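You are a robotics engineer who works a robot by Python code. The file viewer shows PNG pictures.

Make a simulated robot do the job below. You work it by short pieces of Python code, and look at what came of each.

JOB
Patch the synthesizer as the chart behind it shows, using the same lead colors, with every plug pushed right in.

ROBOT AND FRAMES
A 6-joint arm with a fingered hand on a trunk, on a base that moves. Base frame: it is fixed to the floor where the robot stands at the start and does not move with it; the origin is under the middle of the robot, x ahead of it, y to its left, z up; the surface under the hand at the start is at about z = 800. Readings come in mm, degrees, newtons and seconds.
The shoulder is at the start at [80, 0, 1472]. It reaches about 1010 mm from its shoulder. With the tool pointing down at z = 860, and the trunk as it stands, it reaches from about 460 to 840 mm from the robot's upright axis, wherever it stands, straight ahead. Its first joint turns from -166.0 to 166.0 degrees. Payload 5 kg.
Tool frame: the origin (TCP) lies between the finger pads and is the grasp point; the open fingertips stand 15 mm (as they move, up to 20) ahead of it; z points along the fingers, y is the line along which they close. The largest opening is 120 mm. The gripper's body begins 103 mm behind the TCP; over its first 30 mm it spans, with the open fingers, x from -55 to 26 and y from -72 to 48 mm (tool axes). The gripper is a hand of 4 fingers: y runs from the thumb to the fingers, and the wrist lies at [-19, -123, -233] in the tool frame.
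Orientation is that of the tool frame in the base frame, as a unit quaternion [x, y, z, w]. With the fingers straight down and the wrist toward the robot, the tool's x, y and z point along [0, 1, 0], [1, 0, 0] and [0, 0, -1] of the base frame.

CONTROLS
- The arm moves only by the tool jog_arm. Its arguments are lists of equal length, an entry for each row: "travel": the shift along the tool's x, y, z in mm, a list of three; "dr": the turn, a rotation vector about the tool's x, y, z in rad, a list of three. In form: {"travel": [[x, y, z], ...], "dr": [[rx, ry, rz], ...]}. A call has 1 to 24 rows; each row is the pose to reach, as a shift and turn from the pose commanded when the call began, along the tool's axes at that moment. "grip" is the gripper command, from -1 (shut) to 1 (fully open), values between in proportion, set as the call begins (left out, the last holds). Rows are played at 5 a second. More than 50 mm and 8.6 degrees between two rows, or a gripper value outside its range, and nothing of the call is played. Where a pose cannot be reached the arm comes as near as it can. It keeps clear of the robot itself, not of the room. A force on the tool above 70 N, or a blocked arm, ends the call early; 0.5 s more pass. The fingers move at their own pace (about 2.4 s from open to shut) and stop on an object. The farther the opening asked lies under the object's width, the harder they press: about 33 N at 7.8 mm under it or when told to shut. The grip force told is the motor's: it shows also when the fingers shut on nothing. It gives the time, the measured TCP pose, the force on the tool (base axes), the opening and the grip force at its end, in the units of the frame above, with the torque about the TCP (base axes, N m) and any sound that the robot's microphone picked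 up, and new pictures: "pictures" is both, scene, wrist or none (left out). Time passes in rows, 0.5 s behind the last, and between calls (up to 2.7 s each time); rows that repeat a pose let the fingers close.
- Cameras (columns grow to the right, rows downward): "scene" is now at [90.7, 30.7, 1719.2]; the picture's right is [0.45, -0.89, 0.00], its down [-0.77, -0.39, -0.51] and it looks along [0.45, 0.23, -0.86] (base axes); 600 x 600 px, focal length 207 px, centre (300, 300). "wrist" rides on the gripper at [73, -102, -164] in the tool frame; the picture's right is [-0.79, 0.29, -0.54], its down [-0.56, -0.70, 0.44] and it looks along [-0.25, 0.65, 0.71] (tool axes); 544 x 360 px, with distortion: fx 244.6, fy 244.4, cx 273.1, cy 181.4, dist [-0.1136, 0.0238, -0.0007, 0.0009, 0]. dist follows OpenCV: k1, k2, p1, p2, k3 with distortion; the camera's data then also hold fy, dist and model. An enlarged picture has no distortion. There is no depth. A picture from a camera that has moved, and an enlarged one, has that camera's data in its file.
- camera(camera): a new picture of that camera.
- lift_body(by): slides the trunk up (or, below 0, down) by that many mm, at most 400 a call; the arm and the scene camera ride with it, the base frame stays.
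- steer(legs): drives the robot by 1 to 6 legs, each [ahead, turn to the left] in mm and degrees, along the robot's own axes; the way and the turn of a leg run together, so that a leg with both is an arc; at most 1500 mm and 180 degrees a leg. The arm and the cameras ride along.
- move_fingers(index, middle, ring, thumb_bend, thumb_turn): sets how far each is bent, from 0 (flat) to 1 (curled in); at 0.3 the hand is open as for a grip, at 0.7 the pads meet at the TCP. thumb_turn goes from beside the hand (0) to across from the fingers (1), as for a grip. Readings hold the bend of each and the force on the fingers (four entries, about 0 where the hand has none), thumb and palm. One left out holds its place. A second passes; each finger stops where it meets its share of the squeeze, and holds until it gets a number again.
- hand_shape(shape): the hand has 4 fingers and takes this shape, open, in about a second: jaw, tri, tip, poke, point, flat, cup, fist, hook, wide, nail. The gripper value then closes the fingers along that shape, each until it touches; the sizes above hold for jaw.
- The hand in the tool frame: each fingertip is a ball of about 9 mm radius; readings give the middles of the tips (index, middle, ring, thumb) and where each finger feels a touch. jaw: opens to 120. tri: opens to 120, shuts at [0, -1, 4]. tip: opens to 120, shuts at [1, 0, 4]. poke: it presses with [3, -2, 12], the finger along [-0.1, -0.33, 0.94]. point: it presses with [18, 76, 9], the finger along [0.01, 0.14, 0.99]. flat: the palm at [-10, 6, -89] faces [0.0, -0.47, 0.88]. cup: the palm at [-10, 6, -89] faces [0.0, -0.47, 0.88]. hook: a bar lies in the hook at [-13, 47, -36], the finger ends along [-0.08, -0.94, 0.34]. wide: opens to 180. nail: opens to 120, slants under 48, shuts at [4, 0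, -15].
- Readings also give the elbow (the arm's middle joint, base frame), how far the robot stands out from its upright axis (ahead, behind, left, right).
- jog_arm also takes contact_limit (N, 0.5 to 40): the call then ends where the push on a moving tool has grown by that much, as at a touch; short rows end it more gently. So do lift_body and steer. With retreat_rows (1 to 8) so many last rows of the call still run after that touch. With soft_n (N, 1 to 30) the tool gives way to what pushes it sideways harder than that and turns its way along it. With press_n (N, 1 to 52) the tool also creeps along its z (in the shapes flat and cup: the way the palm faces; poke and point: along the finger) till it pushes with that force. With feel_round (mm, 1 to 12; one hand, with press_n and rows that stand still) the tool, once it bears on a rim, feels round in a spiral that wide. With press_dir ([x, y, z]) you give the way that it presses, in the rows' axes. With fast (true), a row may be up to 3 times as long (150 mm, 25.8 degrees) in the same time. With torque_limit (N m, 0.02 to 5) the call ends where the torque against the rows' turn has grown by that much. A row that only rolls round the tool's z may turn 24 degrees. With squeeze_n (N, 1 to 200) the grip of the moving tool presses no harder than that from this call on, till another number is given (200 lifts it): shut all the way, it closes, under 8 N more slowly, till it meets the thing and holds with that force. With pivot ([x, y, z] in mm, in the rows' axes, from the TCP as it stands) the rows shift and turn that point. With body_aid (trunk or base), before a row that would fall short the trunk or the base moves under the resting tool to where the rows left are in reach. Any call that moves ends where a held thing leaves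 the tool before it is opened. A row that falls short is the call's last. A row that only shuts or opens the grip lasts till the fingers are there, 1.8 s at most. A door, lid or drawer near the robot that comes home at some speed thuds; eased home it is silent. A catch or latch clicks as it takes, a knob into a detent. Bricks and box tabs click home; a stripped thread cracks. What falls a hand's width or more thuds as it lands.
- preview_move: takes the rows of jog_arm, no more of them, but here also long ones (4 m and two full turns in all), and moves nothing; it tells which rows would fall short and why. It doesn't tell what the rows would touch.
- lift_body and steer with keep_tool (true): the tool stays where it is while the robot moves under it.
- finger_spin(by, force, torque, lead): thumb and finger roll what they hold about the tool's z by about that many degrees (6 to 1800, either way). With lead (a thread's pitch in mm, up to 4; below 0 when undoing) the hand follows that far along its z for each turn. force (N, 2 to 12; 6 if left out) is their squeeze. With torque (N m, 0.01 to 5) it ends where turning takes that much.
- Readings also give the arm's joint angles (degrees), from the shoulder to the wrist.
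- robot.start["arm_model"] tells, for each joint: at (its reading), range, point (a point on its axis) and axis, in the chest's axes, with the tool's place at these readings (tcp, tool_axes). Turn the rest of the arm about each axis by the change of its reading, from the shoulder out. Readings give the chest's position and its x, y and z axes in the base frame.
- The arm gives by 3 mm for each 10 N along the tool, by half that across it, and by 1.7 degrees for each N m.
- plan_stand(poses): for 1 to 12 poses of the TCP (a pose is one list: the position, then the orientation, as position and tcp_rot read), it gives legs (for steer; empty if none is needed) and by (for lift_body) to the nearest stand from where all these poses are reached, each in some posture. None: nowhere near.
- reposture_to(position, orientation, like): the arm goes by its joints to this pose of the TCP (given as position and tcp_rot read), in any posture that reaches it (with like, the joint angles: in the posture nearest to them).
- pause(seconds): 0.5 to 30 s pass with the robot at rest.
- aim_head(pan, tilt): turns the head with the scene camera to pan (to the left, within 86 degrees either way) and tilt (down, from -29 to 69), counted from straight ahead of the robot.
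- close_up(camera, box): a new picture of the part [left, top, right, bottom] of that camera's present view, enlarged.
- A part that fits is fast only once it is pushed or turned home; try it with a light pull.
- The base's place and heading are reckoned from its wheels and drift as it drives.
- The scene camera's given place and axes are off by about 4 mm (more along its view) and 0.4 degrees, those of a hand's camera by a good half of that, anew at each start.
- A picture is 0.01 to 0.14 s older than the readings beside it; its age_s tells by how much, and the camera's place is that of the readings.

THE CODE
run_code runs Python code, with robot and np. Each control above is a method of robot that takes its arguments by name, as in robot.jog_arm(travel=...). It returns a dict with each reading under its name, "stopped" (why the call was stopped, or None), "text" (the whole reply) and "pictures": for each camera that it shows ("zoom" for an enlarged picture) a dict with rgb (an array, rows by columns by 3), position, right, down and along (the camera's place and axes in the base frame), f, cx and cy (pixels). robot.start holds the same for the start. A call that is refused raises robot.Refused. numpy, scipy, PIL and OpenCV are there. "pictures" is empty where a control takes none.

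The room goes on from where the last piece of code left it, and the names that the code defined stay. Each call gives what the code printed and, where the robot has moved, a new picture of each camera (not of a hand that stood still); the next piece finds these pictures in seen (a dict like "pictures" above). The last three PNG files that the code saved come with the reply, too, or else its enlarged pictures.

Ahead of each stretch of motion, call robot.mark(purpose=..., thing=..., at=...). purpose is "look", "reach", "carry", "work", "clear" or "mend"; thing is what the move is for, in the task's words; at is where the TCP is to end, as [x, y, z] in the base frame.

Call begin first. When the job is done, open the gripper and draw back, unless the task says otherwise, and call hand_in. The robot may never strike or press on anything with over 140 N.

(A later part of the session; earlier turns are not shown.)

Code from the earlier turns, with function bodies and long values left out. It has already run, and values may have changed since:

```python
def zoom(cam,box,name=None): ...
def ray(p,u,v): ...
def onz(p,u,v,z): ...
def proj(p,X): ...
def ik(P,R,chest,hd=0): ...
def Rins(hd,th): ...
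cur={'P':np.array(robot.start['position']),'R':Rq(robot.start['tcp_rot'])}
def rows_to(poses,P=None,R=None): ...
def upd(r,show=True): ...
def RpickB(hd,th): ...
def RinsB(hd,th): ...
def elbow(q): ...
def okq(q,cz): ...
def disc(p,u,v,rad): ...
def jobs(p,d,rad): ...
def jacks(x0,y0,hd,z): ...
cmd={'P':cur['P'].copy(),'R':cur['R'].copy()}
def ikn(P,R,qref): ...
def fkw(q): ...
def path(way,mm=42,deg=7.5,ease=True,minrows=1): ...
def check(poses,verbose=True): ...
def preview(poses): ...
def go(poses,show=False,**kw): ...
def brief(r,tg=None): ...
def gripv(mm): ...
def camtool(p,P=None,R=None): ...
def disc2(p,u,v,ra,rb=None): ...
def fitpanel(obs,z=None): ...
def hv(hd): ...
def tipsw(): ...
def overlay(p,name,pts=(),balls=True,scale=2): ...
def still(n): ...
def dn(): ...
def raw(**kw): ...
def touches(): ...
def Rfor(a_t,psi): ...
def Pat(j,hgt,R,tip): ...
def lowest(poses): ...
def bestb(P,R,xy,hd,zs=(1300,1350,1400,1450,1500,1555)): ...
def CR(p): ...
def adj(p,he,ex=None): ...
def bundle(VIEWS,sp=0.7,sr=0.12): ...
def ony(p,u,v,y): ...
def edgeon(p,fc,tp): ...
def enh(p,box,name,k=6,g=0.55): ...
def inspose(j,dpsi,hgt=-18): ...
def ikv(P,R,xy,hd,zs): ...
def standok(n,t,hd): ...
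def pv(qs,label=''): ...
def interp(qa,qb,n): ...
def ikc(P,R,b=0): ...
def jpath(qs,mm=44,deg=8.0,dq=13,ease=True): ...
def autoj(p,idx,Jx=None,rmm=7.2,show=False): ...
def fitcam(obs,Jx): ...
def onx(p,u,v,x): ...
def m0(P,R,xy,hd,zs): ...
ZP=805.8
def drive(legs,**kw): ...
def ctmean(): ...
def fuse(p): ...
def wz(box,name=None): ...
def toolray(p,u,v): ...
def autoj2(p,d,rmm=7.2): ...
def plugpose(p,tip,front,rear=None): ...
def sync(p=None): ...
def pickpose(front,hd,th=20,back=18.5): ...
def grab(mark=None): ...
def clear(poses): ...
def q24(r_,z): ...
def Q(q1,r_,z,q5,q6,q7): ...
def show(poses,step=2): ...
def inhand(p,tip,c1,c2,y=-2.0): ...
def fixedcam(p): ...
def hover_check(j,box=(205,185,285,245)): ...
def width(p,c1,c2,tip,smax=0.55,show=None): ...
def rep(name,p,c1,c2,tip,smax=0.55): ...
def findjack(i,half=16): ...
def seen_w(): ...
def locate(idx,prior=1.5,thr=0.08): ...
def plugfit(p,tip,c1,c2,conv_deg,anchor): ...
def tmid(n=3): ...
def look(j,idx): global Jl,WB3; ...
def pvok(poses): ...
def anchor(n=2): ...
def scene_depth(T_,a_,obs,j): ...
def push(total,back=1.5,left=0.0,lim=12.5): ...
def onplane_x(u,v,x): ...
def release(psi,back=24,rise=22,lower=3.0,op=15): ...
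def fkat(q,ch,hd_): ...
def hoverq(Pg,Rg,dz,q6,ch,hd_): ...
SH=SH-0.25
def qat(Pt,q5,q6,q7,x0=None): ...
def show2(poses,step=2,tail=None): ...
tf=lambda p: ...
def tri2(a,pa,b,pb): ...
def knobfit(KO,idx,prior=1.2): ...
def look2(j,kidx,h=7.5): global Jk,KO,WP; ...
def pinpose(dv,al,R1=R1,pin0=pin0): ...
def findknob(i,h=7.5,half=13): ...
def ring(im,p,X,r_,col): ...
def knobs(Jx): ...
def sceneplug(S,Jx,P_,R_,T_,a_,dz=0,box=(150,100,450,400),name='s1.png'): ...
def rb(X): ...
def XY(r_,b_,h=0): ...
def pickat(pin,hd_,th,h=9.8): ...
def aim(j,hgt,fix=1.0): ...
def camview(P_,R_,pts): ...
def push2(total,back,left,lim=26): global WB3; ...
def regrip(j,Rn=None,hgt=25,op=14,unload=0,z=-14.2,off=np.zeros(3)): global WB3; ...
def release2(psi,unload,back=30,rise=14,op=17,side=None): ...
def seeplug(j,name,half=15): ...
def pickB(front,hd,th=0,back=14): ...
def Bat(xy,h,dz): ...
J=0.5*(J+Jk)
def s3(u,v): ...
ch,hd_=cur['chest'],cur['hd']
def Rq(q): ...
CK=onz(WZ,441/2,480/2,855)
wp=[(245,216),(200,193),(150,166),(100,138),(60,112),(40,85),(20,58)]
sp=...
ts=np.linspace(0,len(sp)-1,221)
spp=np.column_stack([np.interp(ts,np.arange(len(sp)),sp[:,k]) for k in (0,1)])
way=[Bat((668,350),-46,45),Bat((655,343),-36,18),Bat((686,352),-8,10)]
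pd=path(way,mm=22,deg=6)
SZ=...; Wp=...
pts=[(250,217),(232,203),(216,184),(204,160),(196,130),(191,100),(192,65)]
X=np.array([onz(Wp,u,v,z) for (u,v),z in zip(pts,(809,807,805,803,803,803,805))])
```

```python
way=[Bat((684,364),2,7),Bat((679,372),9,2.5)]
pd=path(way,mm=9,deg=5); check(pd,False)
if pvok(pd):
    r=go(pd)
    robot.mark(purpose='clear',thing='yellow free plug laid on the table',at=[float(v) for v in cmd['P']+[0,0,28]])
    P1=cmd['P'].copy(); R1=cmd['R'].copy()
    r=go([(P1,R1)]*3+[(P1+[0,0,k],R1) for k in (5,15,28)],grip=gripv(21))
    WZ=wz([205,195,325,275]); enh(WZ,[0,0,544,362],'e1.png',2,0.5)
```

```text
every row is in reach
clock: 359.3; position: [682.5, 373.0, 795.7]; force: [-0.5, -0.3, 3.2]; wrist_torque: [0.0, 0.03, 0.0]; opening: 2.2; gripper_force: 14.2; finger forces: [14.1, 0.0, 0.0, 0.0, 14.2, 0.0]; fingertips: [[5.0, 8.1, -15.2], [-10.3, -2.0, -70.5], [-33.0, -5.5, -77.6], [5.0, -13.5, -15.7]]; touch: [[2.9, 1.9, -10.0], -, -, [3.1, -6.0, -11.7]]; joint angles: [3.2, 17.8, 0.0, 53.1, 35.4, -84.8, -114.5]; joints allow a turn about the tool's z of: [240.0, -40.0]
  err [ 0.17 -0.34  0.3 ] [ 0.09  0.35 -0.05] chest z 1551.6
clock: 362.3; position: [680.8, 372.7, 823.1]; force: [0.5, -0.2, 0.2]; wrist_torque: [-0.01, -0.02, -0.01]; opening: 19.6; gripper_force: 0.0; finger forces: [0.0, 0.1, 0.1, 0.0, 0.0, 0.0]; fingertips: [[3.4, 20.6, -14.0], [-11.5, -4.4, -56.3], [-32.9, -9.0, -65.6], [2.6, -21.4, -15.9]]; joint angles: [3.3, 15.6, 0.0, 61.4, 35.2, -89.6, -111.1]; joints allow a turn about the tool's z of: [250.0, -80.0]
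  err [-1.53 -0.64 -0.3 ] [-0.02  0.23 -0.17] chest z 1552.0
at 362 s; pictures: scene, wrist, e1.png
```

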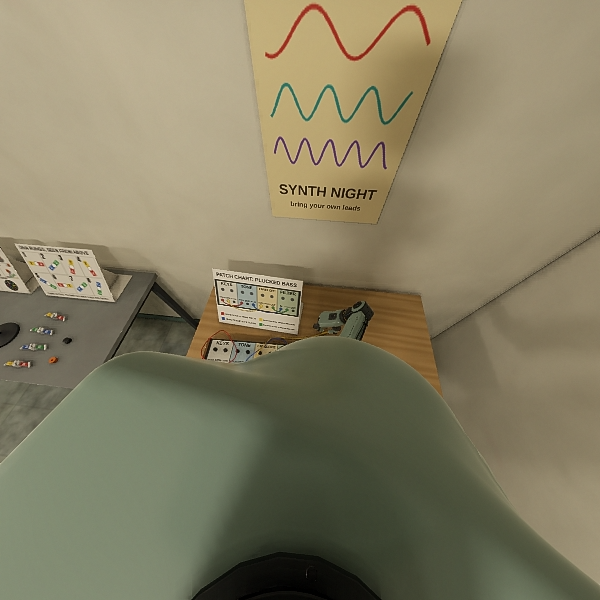

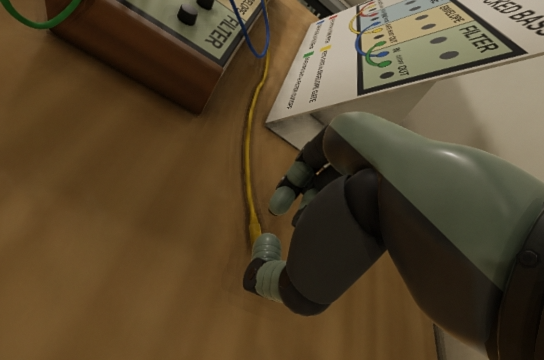

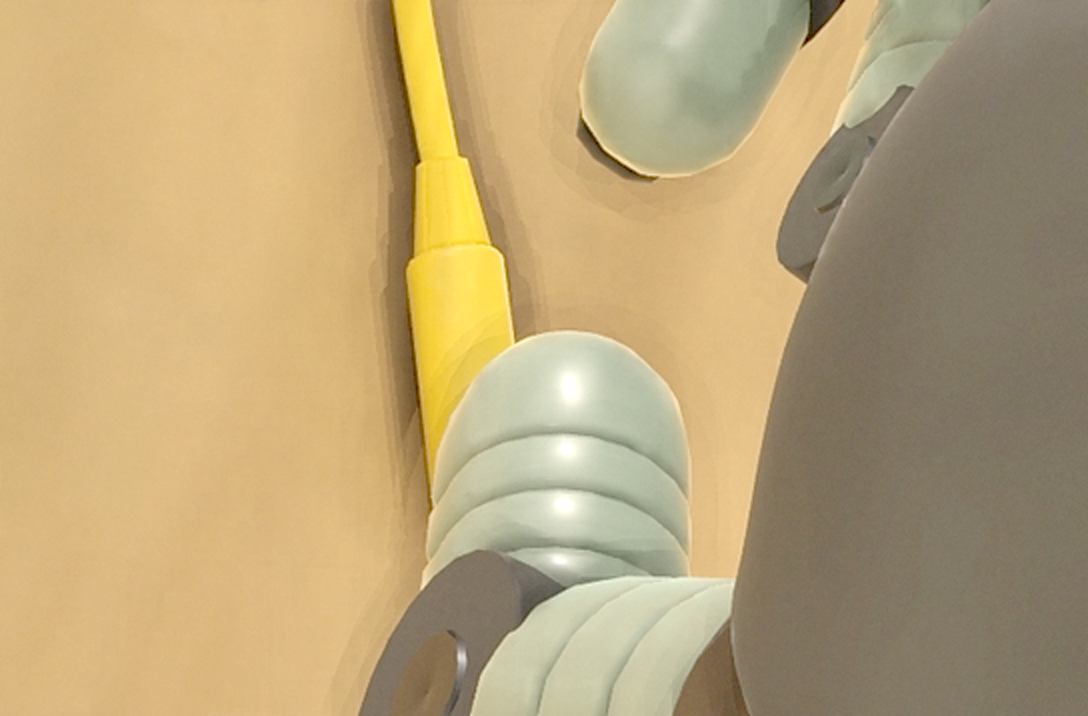

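```python
Rr=onz(WZ,455/2,260/2,ZP); Rl=onz(WZ,441/2,163/2,ZP); Ff=onz(WZ,483/2,500/2,ZP)
hY=np.degrees(np.arctan2(*(Ff-Rl)[[1,0]])); FY=Rr+25.7*hv(hY); print(FY,hY,np.linalg.norm(Ff-Rr))
ch,hd_=cur['chest'],cur['hd']
for th in (20,17,24):
  for dh in (0,6,10,-8):
    P_,R_=pickpose(FY-18.5*hv(hY)+18.5*hv(hY+dh),hY+dh,th); s=ik(P_,R_,ch,hd_)
    if s: print(th,dh,np.round(P_),[np.round(q[[0,1,3,4,5,6]]).tolist() for q in s],'corner',np.round(R_.T@(CK-P_)),end=' '); clear([(P_,R_)])
```

```text
[688.14 362.29 805.8 ] -50.59323301170948 24.139859352260142
20 0 [677. 375. 795.] [[-29.0, 28.0, 32.0, -25.0, -94.0, 178.0], [-29.0, 28.0, 32.0, 155.0, 94.0, -2.0]] corner [-95.  45. -98.] clearance chart 14 synth 43 table -7
20 6 [677. 375. 795.] [[-31.0, 24.0, 39.0, -27.0, -95.0, 173.0], [-31.0, 24.0, 39.0, 153.0, 95.0, -7.0]] corner [-99.  32. -99.] clearance chart 22 synth 46 table -7
20 10 [677. 375. 795.] [[-31.0, 22.0, 43.0, -29.0, -95.0, 169.0], [-31.0, 22.0, 43.0, 151.0, 95.0, -11.0]] corner [-100.   23. -100.] clearance chart 26 synth 49 table -7
20 -8 [677. 375. 795.] [[-28.0, 36.0, 16.0, -21.0, -89.0, -174.0], [-28.0, 36.0, 16.0, 159.0, 89.0, 6.0]] corner [-88.  61. -95.] clearance chart 1 synth 40 table -7
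17 0 [676. 375. 795.] [[-28.0, 28.0, 34.0, -23.0, -95.0, 175.0], [-28.0, 28.0, 34.0, 157.0, 95.0, -5.0]] corner [-99.  45. -93.] clearance chart 14 synth 47 table -7
17 6 [677. 375. 795.] [[-29.0, 24.0, 40.0, -26.0, -96.0, 170.0], [-29.0, 24.0, 40.0, 154.0, 96.0, -10.0]] corner [-103.   32.  -94.] clearance chart 24 synth 50 table -7
17 10 [677. 375. 795.] [[-30.0, 22.0, 43.0, -27.0, -95.0, 167.0], [-30.0, 22.0, 43.0, 153.0, 95.0, -13.0]] corner [-105.   23.  -95.] clearance chart 28 synth 52 table -7
17 -8 [676. 375. 795.] [[-27.0, 34.0, 22.0, -19.0, -92.0, -178.0], [-27.0, 34.0, 22.0, 161.0, 92.0, 2.0]] corner [-92.  61. -91.] clearance chart 4 synth 43 table -7
24 0 [678. 374. 795.] [[-31.0, 29.0, 29.0, -27.0, -93.0, -178.0], [-31.0, 29.0, 29.0, 153.0, 93.0, 2.0]] corner [ -89.   45. -105.] clearance chart 12 synth 38 table -7
24 6 [678. 374. 795.] [[-32.0, 24.0, 37.0, -30.0, -94.0, 177.0], [-32.0, 24.0, 37.0, 150.0, 94.0, -3.0]] corner [ -92.   32. -106.] clearance chart 19 synth 41 table -7
24 10 [678. 374. 795.] [[-33.0, 22.0, 42.0, -32.0, -94.0, 173.0], [-33.0, 22.0, 42.0, 148.0, 94.0, -7.0]] corner [ -94.   23. -107.] clearance chart 24 synth 44 table -7
at 362 s; pictures: none, as the robot has not moved
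```

```python
dh=13.5; PIN=FY-18.5*hv(hY)
Pg,Rg=pickpose(PIN+18.5*hv(hY+dh),hY+dh,20); qg=ik(Pg,Rg,ch,hd_)[0]; qpre=ik(Pg+[0,0,32],Rg,ch,hd_)[0]; print(Pg,qg,qpre)
qa=qat([680,368,855],26,-78,-62); qb=qat([680,366,868],2,-62,10); qc=qat([678,368,862],-24,-80,90); qd=qat([677,372,842],-30,-96,142)
ps=jpath([qa,qb,qc,qd,qpre],mm=40,deg=8.2,dq=14); ps=ps+[ps[-1]]; show2(ps,2); clear(ps); lowest(ps); print(len(ps)); pvok(ps[:17])
for P_,R_ in ps[::2]: print(np.round(P_+R_@np.array([73,-102,-164.])),end=' ')
```

```text
[677.44 374.79 795.32] [-31.72  19.87   0.    45.88 -30.64 -94.42 166.49] [ -31.72   16.68    0.     56.81  -31.18 -101.06  162.48]
0 [683. 372. 826.] [   3.   14.   64.   35.  -88. -107.] m 27 plug hd -173 dip 14 g [-0.01  0.02  1.  ] W [ 716.  257. 1061.]
2 [685. 368. 839.] [  2.  10.  74.  32. -84. -89.] m 31 plug hd 172 dip 13 g [-0.03  0.09  1.  ] W [ 694.  265. 1082.]
4 [683. 368. 851.] [  1.   6.  82.  28. -80. -72.] m 34 plug hd 157 dip 12 g [-0.04  0.14  0.99] W [ 671.  274. 1098.]
6 [677. 368. 856.] [  0.   2.  87.  24. -76. -55.] m 29 plug hd 141 dip 11 g [-0.07  0.17  0.98] W [ 649.  284. 1105.]
8 [674. 367. 859.] [ -1.  -1.  92.  19. -71. -37.] m 24 plug hd 125 dip 11 g [-0.07  0.18  0.98] W [ 626.  296. 1108.]
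10 [674. 365. 862.] [ -3.  -4.  95.  12. -66. -18.] m 19 plug hd 109 dip 11 g [-0.07  0.17  0.98] W [ 604.  308. 1111.]
12 [678. 365. 867.] [ -5.  -7.  98.   5. -62.   2.] m 16 plug hd 93 dip 9 g [-0.1   0.14  0.98] W [ 589.  322. 1112.]
14 [682. 368. 868.] [ -8.  -7.  98.  -2. -63.  23.] m 16 plug hd 77 dip 6 g [-0.15  0.16  0.98] W [ 587.  338. 1112.]
16 [681. 369. 864.] [-12.  -6.  97. -10. -67.  44.] m 17 plug hd 61 dip 6 g [-0.15  0.2   0.97] W [ 589.  360. 1112.]
18 [678. 368. 862.] [-15.  -5.  96. -18. -73.  64.] m 18 plug hd 45 dip 6 g [-0.14  0.22  0.96] W [ 592.  382. 1111.]
20 [678. 367. 862.] [-19.  -4.  95. -23. -78.  84.] m 20 plug hd 29 dip 5 g [-0.16  0.22  0.96] W [ 595.  405. 1110.]
22 [678. 370. 860.] [-22.  -3.  93. -26. -84. 103.] m 22 plug hd 13 dip 3 g [-0.2   0.22  0.96] W [ 600.  427. 1106.]
24 [677. 371. 852.] [-25.   1.  87. -28. -90. 121.] m 25 plug hd -3 dip 2 g [-0.22  0.2   0.96] W [ 613.  453. 1094.]
26 [677. 372. 843.] [-28.   5.  79. -30. -95. 140.] m 20 plug hd -19 dip -1 g [-0.26  0.15  0.95] W [ 632.  483. 1078.]
28 [678. 374. 829.] [ -31.   14.   62.  -31. -100.  158.] m 14 plug hd -33 dip -4 g [-0.32  0.04  0.95] W [ 665.  522. 1048.]
30 [677. 375. 827.] [ -32.   17.   57.  -31. -101.  162.] m 10 plug hd -36 dip -5 g [-0.34  0.    0.94] W [ 673.  532. 1040.]
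clearance chart 51 synth 63 table 21
cam [621. 268. 993.]; camc [604. 266. 979.]; wrist [ 674.  532. 1040.]; knuck [652. 411. 925.]; thenar [664. 312. 917.]; ring [628. 400. 843.]; 
31
every row is in reach
[621. 268. 993.] [ 603.  296. 1014.] [ 590.  327. 1031.] [ 584.  356. 1040.] [ 582.  383. 1043.] [ 587.  404. 1046.] [ 601.  421. 1050.] [ 625.  433. 1055.] [ 650.  442. 1055.] [ 672.  445. 1053.] [ 690.  443. 1053.] [ 704.  438. 1053.] [ 717.  433. 1044.] [ 728.  433. 1033.] [ 745.  444. 1011.] [ 749.  449. 1006.]
at 362 s; pictures: scene, wrist
```

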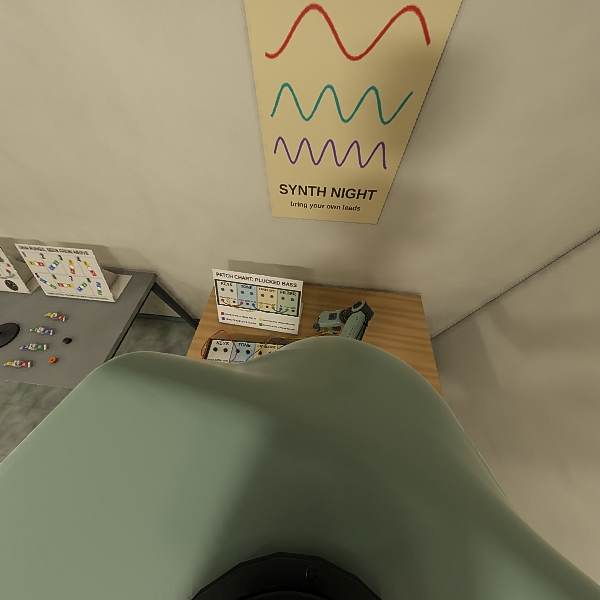

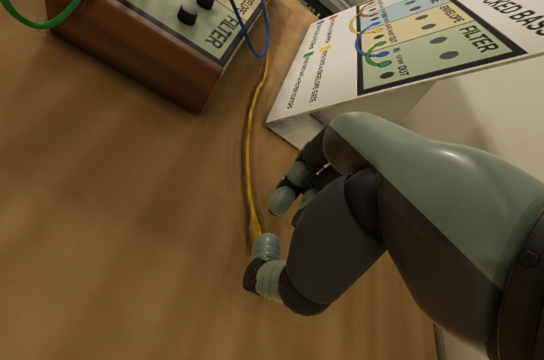

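```python
robot.mark(purpose='reach',thing='yellow lead, second plug',at=[float(v) for v in Pg])
r=go(ps[:17])
if not r['stopped'] and pvok(ps[17:]):
    r=go(ps[17:])
    WZ=wz([205,195,325,275]); enh(WZ,[0,0,544,362],'e1.png',2,0.5); print(WZ['TP'],cmd['P'],proj(WZ,FY)*2)
    SZ=zoom('scene',[235,280,355,370]); enh(SZ,[0,60,600,540],'e3.png',2,0.7)
```

```text
clock: 366.2; position: [681.3, 368.1, 864.7]; force: [-0.2, 0.2, 0.2]; wrist_torque: [-0.01, 0.02, 0.0]; opening: 20.3; gripper_force: 0.0; finger forces: [0.0, 0.1, 0.0, 0.1, 0.0, 0.0]; fingertips: [[3.4, 20.6, -14.0], [-11.5, -4.4, -56.3], [-32.9, -9.0, -65.6], [2.6, -21.4, -15.9]]; joint angles: [-11.4, -6.2, 0.0, 97.4, -10.2, -66.7, 44.1]; joints allow a turn about the tool's z of: [140.0, -190.0]
  err [ 0.34 -0.71  0.37] [ 0.24 -0.05 -0.23] chest z 1552.0
every row is in reach
clock: 369.5; position: [677.4, 375.3, 826.5]; force: [0.1, 0.5, 0.0]; wrist_torque: [0.01, -0.03, -0.03]; opening: 20.3; gripper_force: 0.1; finger forces: [0.1, 0.1, 0.0, 0.0, 0.0, 0.1]; fingertips: [[3.4, 20.6, -14.0], [-11.5, -4.4, -56.3], [-32.9, -9.0, -65.6], [2.6, -21.4, -15.9]]; joint angles: [-31.9, 16.7, 0.0, 56.7, -31.3, -101.2, 162.4]; joints allow a turn about the tool's z of: [10.0, -130.0]
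  err [-0.02  0.47 -0.73] [-0.2   0.15  0.11] chest z 1552.0
[676.41 375.6  827.09] [677.42 374.83 827.23] [382.34 336.86]
at 369 s; pictures: scene, wrist, e1.png, e3.png
```

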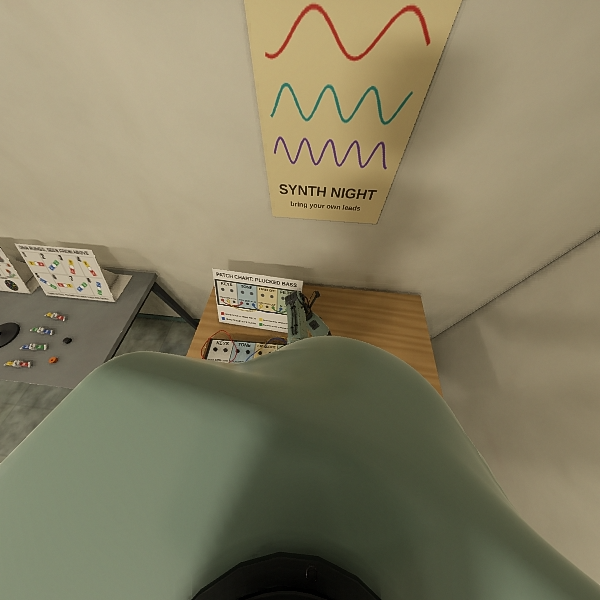

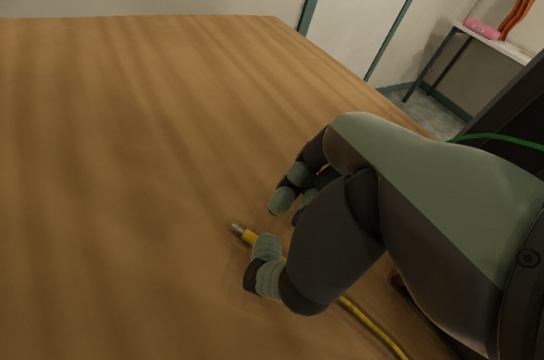

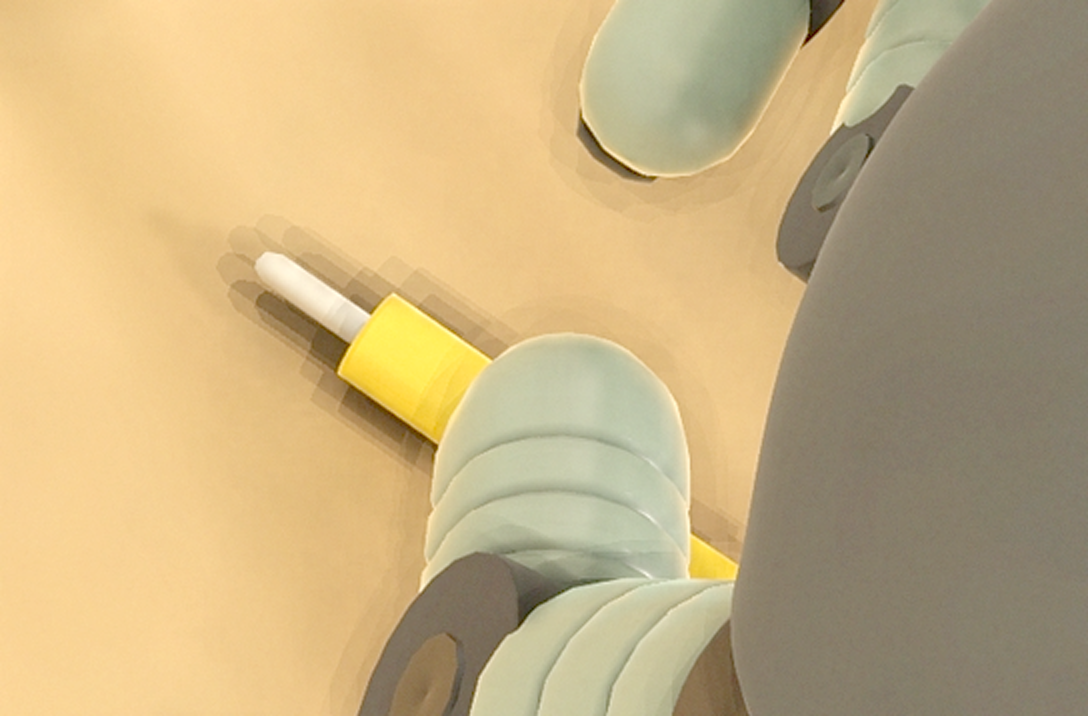

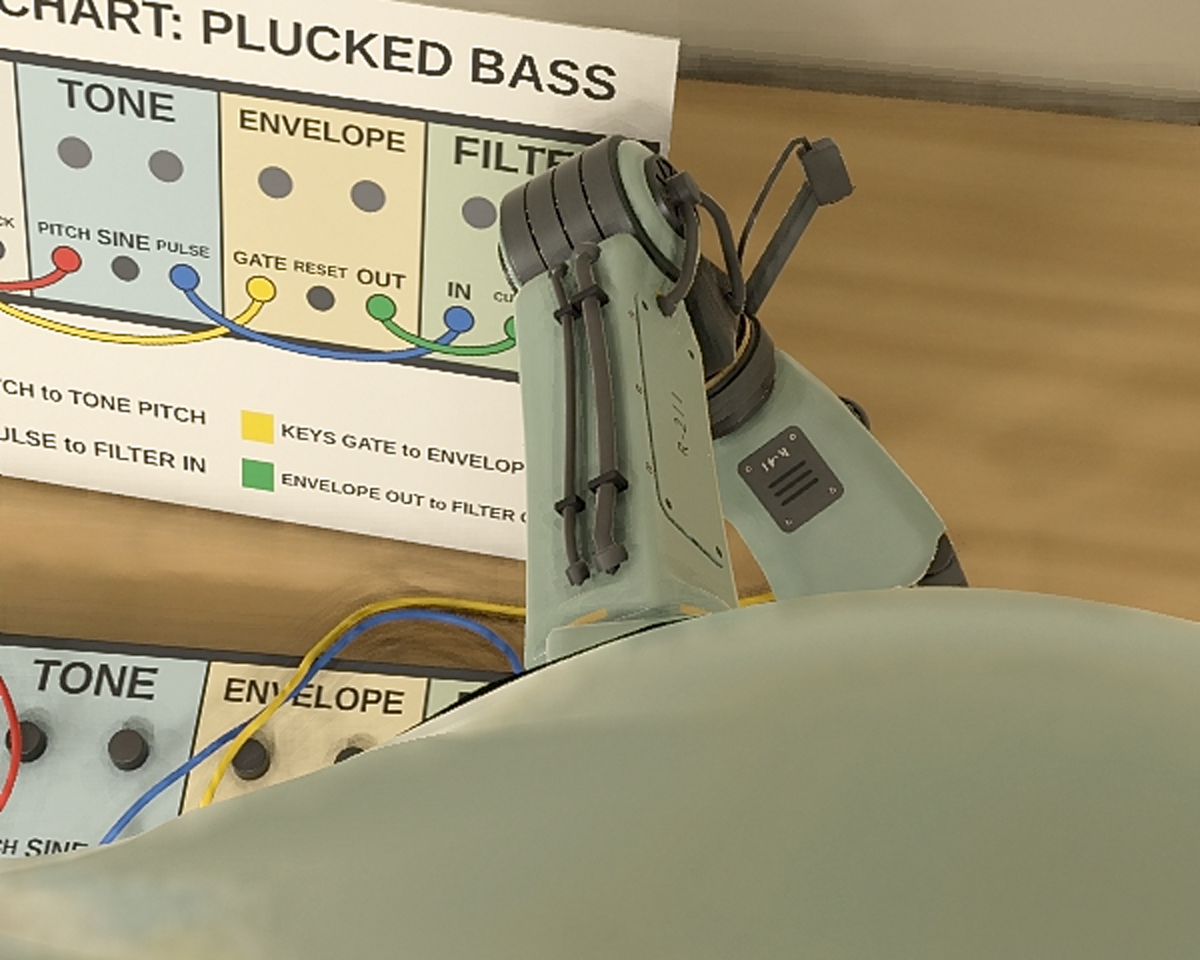

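```python
FY,hY=plugpose(WZ,np.array([257,260])/2,np.array([366,333])/2,np.array([715,563])/2)
hH=-37.2; PIN=FY-18.5*hv(hY)
Pg,Rg=pickpose(PIN+18.5*hv(hH),hH,20); print(Pg,ik(Pg,Rg,ch,hd_)[0]); clear([(Pg,Rg)])
cmd['P']=cmd['P']*0.5+WZ['TP']*0.5
pp=[(Pg+[0,0,20],Rg),(Pg+[0,0,10],Rg),(Pg+[0,0,4],Rg)]
if pvok(pp+[(Pg-[0,0,3],Rg)]):
    r=go(pp,contact_limit=4)
    WB3=wz([228,200,296,246]); enh(WB3,[0,0,544,358],'e1.png',2,0.5)
```

```text
tip [698.55 351.06 805.8 ] front [689.67 361.5  805.8 ] len 13.708794065132574 42.0253038129183 hd -49.298848000016875
[678.65 373.74 795.32] [-31.53  20.06   0.    45.58 -30.67 -94.28 166.48]
clearance chart 30 synth 49 table -7
every row is in reach
clock: 371.0; position: [678.4, 372.3, 799.8]; force: [0.2, -0.1, -0.2]; wrist_torque: [0.01, 0.01, 0.0]; opening: 20.3; gripper_force: 0.0; finger forces: [0.1, 0.0, 0.0, 0.0, 0.1, 0.0]; fingertips: [[3.4, 20.6, -14.0], [-11.5, -4.4, -56.3], [-32.9, -9.0, -65.6], [2.6, -21.4, -15.9]]; joint angles: [-31.5, 19.8, 0.0, 46.6, -30.8, -95.2, 166.2]; joints allow a turn about the tool's z of: [10.0, -130.0]
  err [-0.25 -1.44  0.48] [-0.12  0.1  -0.25] chest z 1552.0
at 371 s; pictures: scene, wrist, e1.png
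```

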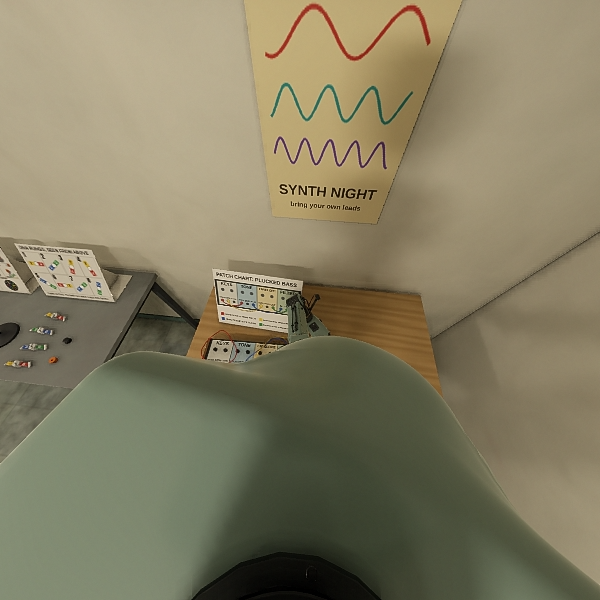

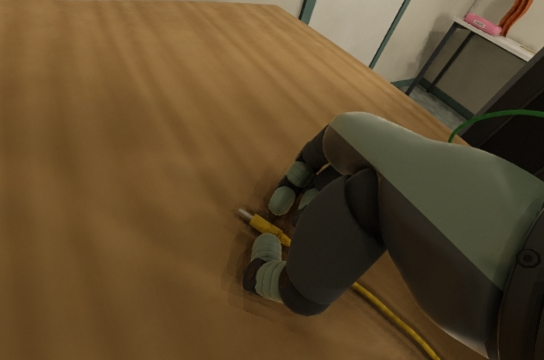

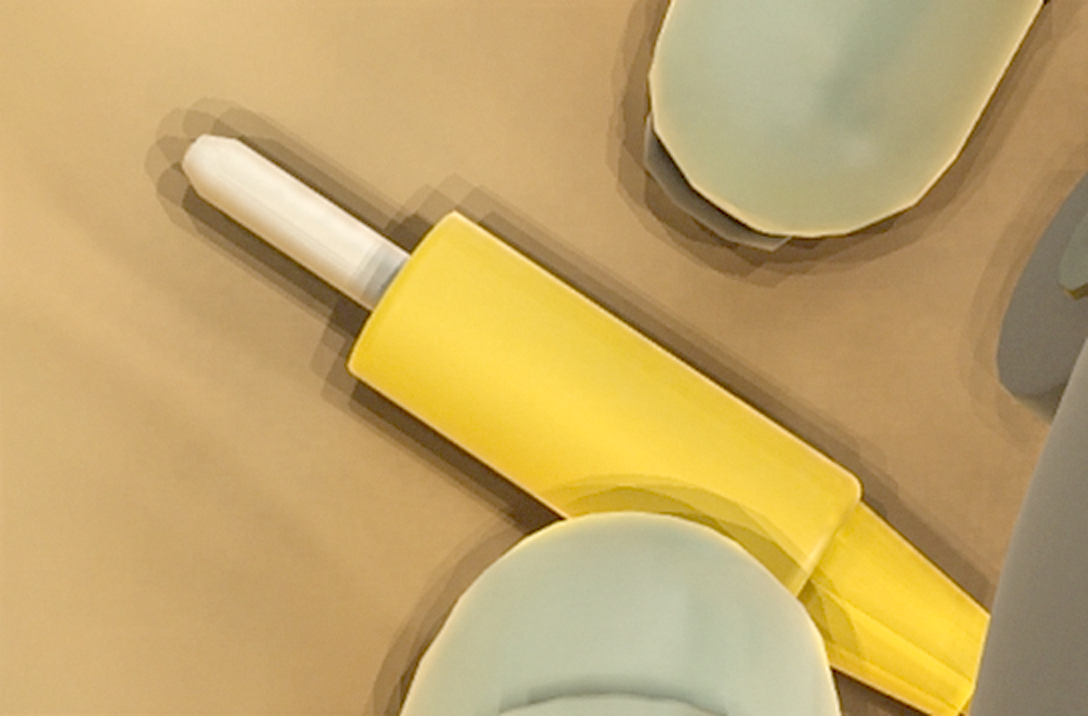

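```python
PSI=SH+20; a_t=np.array([np.cos(np.radians(16)),0,np.sin(np.radians(16))]); tip_t=np.array([33.5,-1.8,0.5])
Ri=Rfor(a_t,PSI); los=hv(PSI+33); lft=hv(PSI+123)
Ph=Pat(1,22,Ri,tip_t); qh=ikn(Ph,Ri,np.array([-90,0,0,60,-87,-61,39.])); qh2=ikn(Ph+[8,-2,32],Ri,qh); print(Ph,qh,qh2)
q1=qat([672,392,850],-33,-100,154)
q2=qat([640,480,930],-44,-92,122)
q3=qat([565,600,980],-62,-72,80)
q4=qat([450,725,985],-80,-50,42)
for q in (q1,q2,q3,q4): print(np.round(q),okq(q,1552))
pc=jpath([q1,q2,q3,q4,qh2,qh],mm=36,deg=6.5); show2(pc,2); clear(pc[2:]); pvok(pc)
for P_,R_ in pc[4::2]: print(np.round(P_+R_@tip_t),end=' ')
```

```text
[337.53 782.42 908.26] [ -98.79  -15.28    0.     84.26 -112.34  -19.43   37.52] [-96.84 -17.54   0.    91.87 -98.4  -16.21  22.25]
[ -34.    8.    0.   74.  -33. -100.  154.] 15.0
[-51.  -6.   0. 101. -44. -92. 122.] 17.305025908484993
[-75. -15.   0. 109. -62. -72.  80.] 14.238872275654085
[-96. -16.   0. 100. -80. -50.  42.] 19.489130123987046
0 [679. 375. 811.] [-32.  17.  54. -31. -97. 164.] m 8 plug hd -37 dip -4 g [-0.35  0.02  0.94] W [ 669.  530. 1025.]
2 [671. 394. 853.] [ -35.    7.   76.  -33. -100.  153.] m 15 plug hd -26 dip -5 g [-0.36  0.09  0.93] W [ 623.  531. 1073.]
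4 [666. 419. 880.] [-39.   2.  86. -36. -98. 144.] m 17 plug hd -14 dip -7 g [-0.39  0.11  0.91] W [ 582.  540. 1099.]
6 [659. 445. 904.] [-43.  -2.  94. -39. -96. 135.] m 19 plug hd -1 dip -9 g [-0.41  0.09  0.91] W [ 544.  550. 1117.]
8 [648. 468. 923.] [-48.  -5.  99. -42. -93. 127.] m 19 plug hd 12 dip -9 g [-0.42  0.03  0.91] W [ 509.  557. 1130.]
10 [634. 488. 933.] [-52.  -7. 102. -45. -91. 119.] m 16 plug hd 25 dip -8 g [-0.4  -0.05  0.91] W [ 478.  562. 1133.]
12 [620. 506. 941.] [-57. -10. 104. -48. -88. 111.] m 15 plug hd 37 dip -5 g [-0.36 -0.13  0.92] W [ 448.  565. 1132.]
14 [607. 525. 949.] [-61. -12. 106. -52. -84. 103.] m 14 plug hd 49 dip -3 g [-0.31 -0.22  0.93] W [ 421.  567. 1132.]
16 [594. 546. 958.] [-65. -13. 107. -55. -80.  96.] m 13 plug hd 60 dip 1 g [-0.25 -0.3   0.92] W [ 396.  567. 1131.]
18 [581. 569. 967.] [-70. -15. 108. -58. -77.  89.] m 13 plug hd 71 dip 5 g [-0.16 -0.38  0.91] W [ 373.  568. 1130.]
20 [568. 594. 978.] [-74. -15. 109. -61. -73.  82.] m 14 plug hd 81 dip 11 g [-0.06 -0.45  0.89] W [ 353.  571. 1129.]
22 [552. 622. 986.] [-78. -16. 108. -64. -69.  74.] m 15 plug hd 90 dip 17 g [ 0.05 -0.5   0.86] W [ 333.  576. 1126.]
24 [532. 647. 989.] [-83. -16. 107. -67. -66.  67.] m 16 plug hd 99 dip 24 g [ 0.19 -0.53  0.83] W [ 312.  580. 1120.]
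26 [509. 671. 989.] [-87. -16. 106. -70. -62.  61.] m 17 plug hd 107 dip 32 g [ 0.33 -0.54  0.78] W [ 292.  582. 1111.]
28 [485. 692. 988.] [-91. -16. 104. -73. -59.  54.] m 18 plug hd 114 dip 40 g [ 0.47 -0.52  0.72] W [ 273.  582. 1100.]
30 [464. 711. 986.] [-94. -16. 102. -77. -55.  47.] m 19 plug hd 121 dip 49 g [ 0.6  -0.48  0.64] W [ 259.  580. 1089.]
32 [448. 728. 985.] [-96. -16. 100. -81. -49.  41.] m 20 plug hd 125 dip 58 g [ 0.72 -0.42  0.55] W [ 252.  576. 1076.]
34 [429. 747. 982.] [-96. -17.  99. -84. -41.  35.] m 20 plug hd 131 dip 66 g [ 0.82 -0.34  0.47] W [ 250.  571. 1065.]
36 [402. 766. 976.] [-96. -17.  97. -88. -32.  30.] m 20 plug hd 137 dip 73 g [ 0.88 -0.25  0.4 ] W [ 250.  566. 1055.]
38 [371. 779. 964.] [-96. -17.  95. -92. -23.  25.] m 20 plug hd 144 dip 81 g [ 0.93 -0.15  0.34] W [ 249.  559. 1043.]
40 [346. 781. 941.] [-97. -18.  92. -98. -16.  22.] m 20 plug hd 154 dip 90 g [ 0.96 -0.01  0.28] W [ 248.  550. 1024.]
42 [338. 782. 908.] [ -99.  -15.   84. -112.  -19.   38.] m 20 plug hd -32 dip 90 g [0.96 0.   0.28] W [240. 551. 991.]
clearance chart 63 synth 19 table 49
every row is in reach
[696. 412. 893.] [689. 445. 917.] [677. 476. 937.] [661. 503. 946.] [643. 527. 952.] [625. 552. 959.] [606. 576. 965.] [587. 601. 972.] [567. 628. 979.] [546. 654. 983.] [520. 678. 982.] [493. 698. 977.] [467. 715. 971.] [445. 729. 965.] [429. 740. 960.] [412. 754. 954.] [388. 768. 946.] [360. 777. 932.] [340. 774. 909.] [332. 776. 876.]
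at 371 s; pictures: scene, wrist
```

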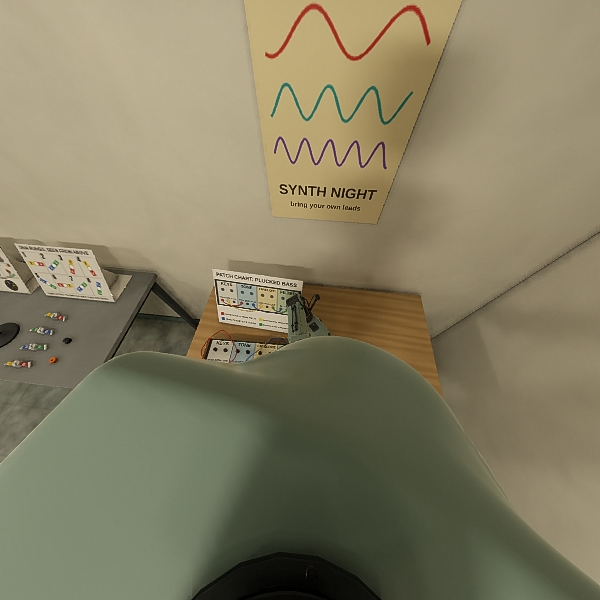

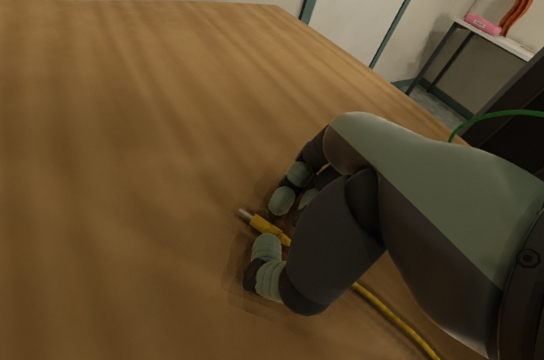

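```python
for dp in (15,20,24):
    Rn=Rfor([0.915,-0.115,0.385],SH+dp); Pn=J[1]+[0,0,25]-Rn@np.array([3.4,-2,-14.2]); print(dp,np.round(ikn(Pn,Rn,qh)),np.round(ikn(Pn-[0,0,14],Rn,qh)),'plug0',np.round(Rn.T@(J[0]+[0,0,25]-Pn)),'plug3',np.round(Rn.T@(J[3]+[0,0,30]-Pn)))
r=grab()
robot.mark(purpose='carry',thing='yellow lead, second plug to KEYS gate',at=[float(v) for v in Pat(1,0,Ri,tip_t)])
tt=cur['r']['touch']
if tt[0] is not None and tt[3] is not None and 2<cur['r']['opening']<8:
    P1=cmd['P'].copy(); R1=cmd['R'].copy()
    r=go([(P1+[0,0,k],R1) for k in (0,2,8,15)],grip=-1,squeeze_n=20)
WB3=wz([228,200,296,246]); enh(WB3,[0,0,544,358],'e1.png',2,0.5)
```

```text
15 [ -98.  -13.    0.   78. -115.  -22.   52.] [ -98.  -11.    0.   74. -121.  -23.   58.] plug0 [ 3. 29. -5.] plug3 [ -1. -71. -37.]
20 [ -94.  -14.    0.   79. -135.  -15.   68.] [ -94.  -12.    0.   75. -141.  -17.   74.] plug0 [ 2. 28. -3.] plug3 [  1. -69. -42.]
24 [ -90.  -14.    0.   79. -166.  -11.   96.] [ -90.  -13.    0.   76. -168.  -14.   99.] plug0 [ 1. 27. -1.] plug3 [  3. -68. -47.]
clock: 372.2; position: [677.2, 374.0, 794.1]; force: [-0.4, 0.0, 1.5]; mean force: [-0.08, 0.06, 0.55]; wrist_torque: [0.01, -0.06, 0.01]; opening: 20.4; gripper_force: 0.2; finger forces: [0.3, 0.0, 0.0, 0.0, 1.9, 0.0]; fingertips: [[3.4, 20.6, -14.0], [-11.5, -4.4, -56.3], [-32.9, -9.0, -65.6], [2.6, -21.6, -16.2]]; touch: [-, -, -, [-2.0, -12.7, -6.6]]; joint angles: [-31.5, 20.4, 0.0, 44.9, -30.7, -94.2, 166.7]; joints allow a turn about the tool's z of: [10.0, -130.0]
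touch [None, None, None, array([681.65, 386.61, 799.58])]
clock: 373.7; position: [679.1, 372.6, 793.3]; force: [0.6, 0.6, 1.9]; mean force: [-0.03, 0.33, 2.38]; wrist_torque: [0.04, -0.01, -0.02]; opening: 4.8; gripper_force: 4.6; finger forces: [2.6, 0.0, 0.0, 0.0, 3.0, 0.0]; fingertips: [[4.5, 8.8, -15.2], [-11.5, -3.9, -60.9], [-33.1, -8.9, -69.2], [2.2, -13.9, -17.3]]; touch: [[5.0, 1.6, -12.3], -, -, [2.1, -7.3, -14.4]]; joint angles: [-31.5, 20.5, 0.0, 44.4, -30.6, -93.9, 166.9]; joints allow a turn about the tool's z of: [10.0, -130.0]
touch [array([678.54, 371.06, 806.57]), None, None, array([681.22, 380.22, 807.53])]
clock: 375.1; position: [677.3, 372.1, 808.5]; force: [0.3, -0.9, -0.6]; wrist_torque: [0.0, 0.0, 0.0]; opening: 0.3; gripper_force: 8.7; finger forces: [8.2, 0.1, 0.0, 0.0, 8.0, 0.1]; fingertips: [[5.0, 7.5, -14.4], [-10.8, -3.0, -68.6], [-31.9, -5.0, -76.9], [3.5, -13.7, -15.8]]; touch: [[4.1, 2.7, -10.1], -, -, [3.4, -6.5, -9.9]]; joint angles: [-31.5, 18.6, 0.0, 50.4, -30.8, -97.5, 164.8]; joints allow a turn about the tool's z of: [10.0, -130.0]
  err [-1.8 -0.5  0.2] [0.02 0.11 0.1 ] chest z 1552.0
at 375 s; pictures: scene, wrist, e1.png
```

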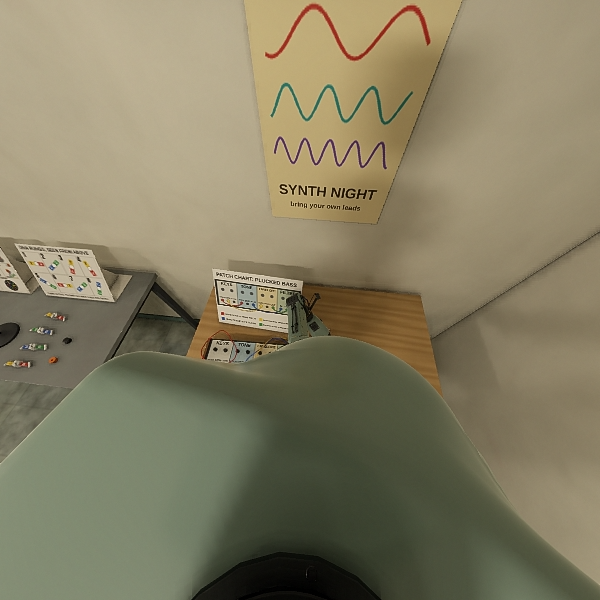

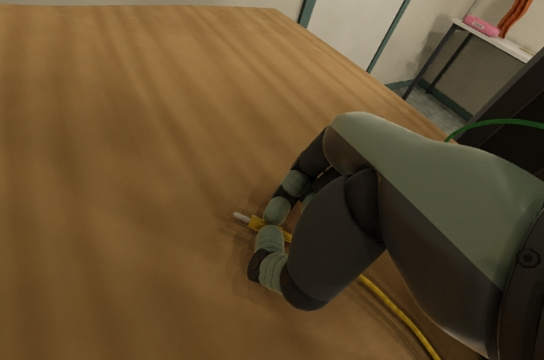

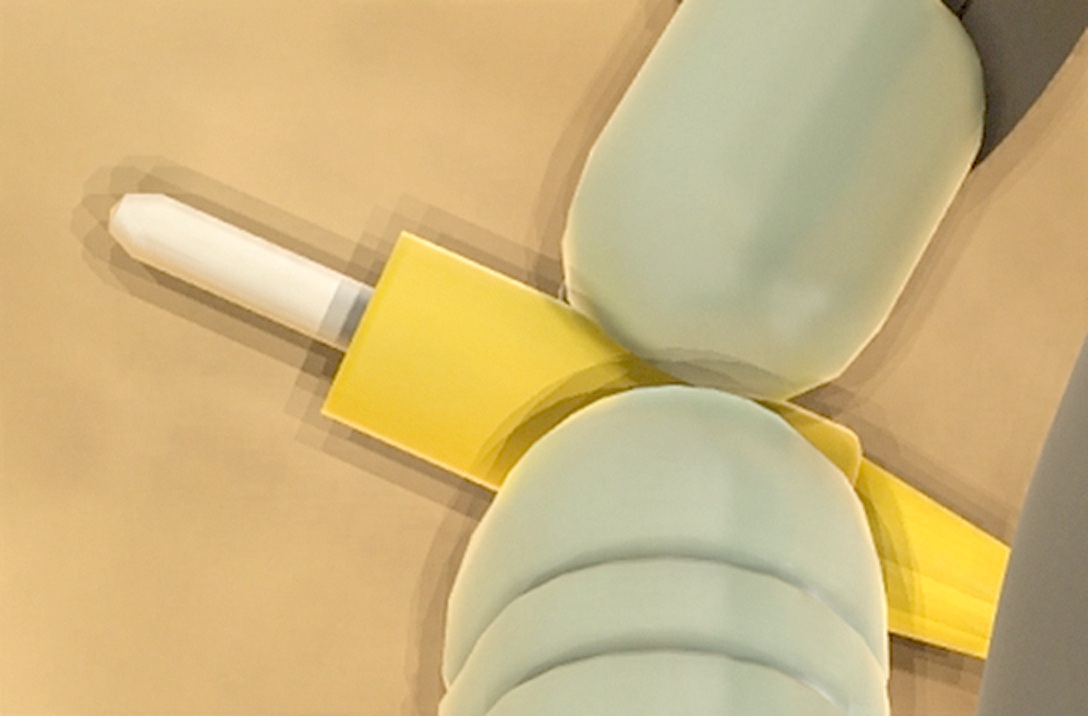

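```python
PSI=SH+17; Ri=Rfor(a_t,PSI); los=hv(PSI+33); lft=hv(PSI+123)
Ph=Pat(1,22,Ri,tip_t); qh=ikn(Ph,Ri,qh); qh2=ikn(Ph+[8,-2,32],Ri,qh)
q1=qat([672,392,850],-33,-100,154)
q2=qat([645,485,935],-44,-92,122)
q3=qat([588,605,995],-62,-72,80)
q4=qat([475,730,1000],-79,-50,42)
pc=jpath([q1,q2,q3,q4,qh2,qh],mm=38,deg=7); pc=pc+[pc[-1]]; clear(pc[2:]); print(len(pc))
if pvok(pc[:24]):
    r=go(pc[:24])
    SZ=zoom('scene',[200,290,330,370]); enh(SZ,[0,100,600,500],'e3.png',2,0.7)
    WB3=wz([228,200,296,246]); enh(WB3,[0,0,544,358],'e1.png',2,0.5)
```

```text
clearance chart 62 synth 19 table 52
40
every row is in reach
clock: 380.4; position: [539.3, 669.0, 1004.7]; force: [-0.7, -0.1, -1.0]; wrist_torque: [0.04, -0.01, 0.02]; opening: 0.2; gripper_force: 8.9; finger forces: [8.8, 0.0, 0.0, 0.0, 9.0, 0.1]; fingertips: [[5.0, 7.5, -14.4], [-10.8, -2.4, -70.0], [-32.5, -4.6, -77.4], [2.9, -12.4, -16.1]]; touch: [[3.8, 1.6, -10.7], -, -, [2.3, -6.0, -8.7]]; joint angles: [-82.5, -14.0, 0.0, 106.2, -70.2, -62.4, 61.2]; joints allow a turn about the tool's z of: [90.0, -150.0]
  err [-1.06 -0.97 -0.09] [-0.01 -0.16  0.31] chest z 1552.0
at 380 s; pictures: scene, wrist, e3.png, e1.png
```

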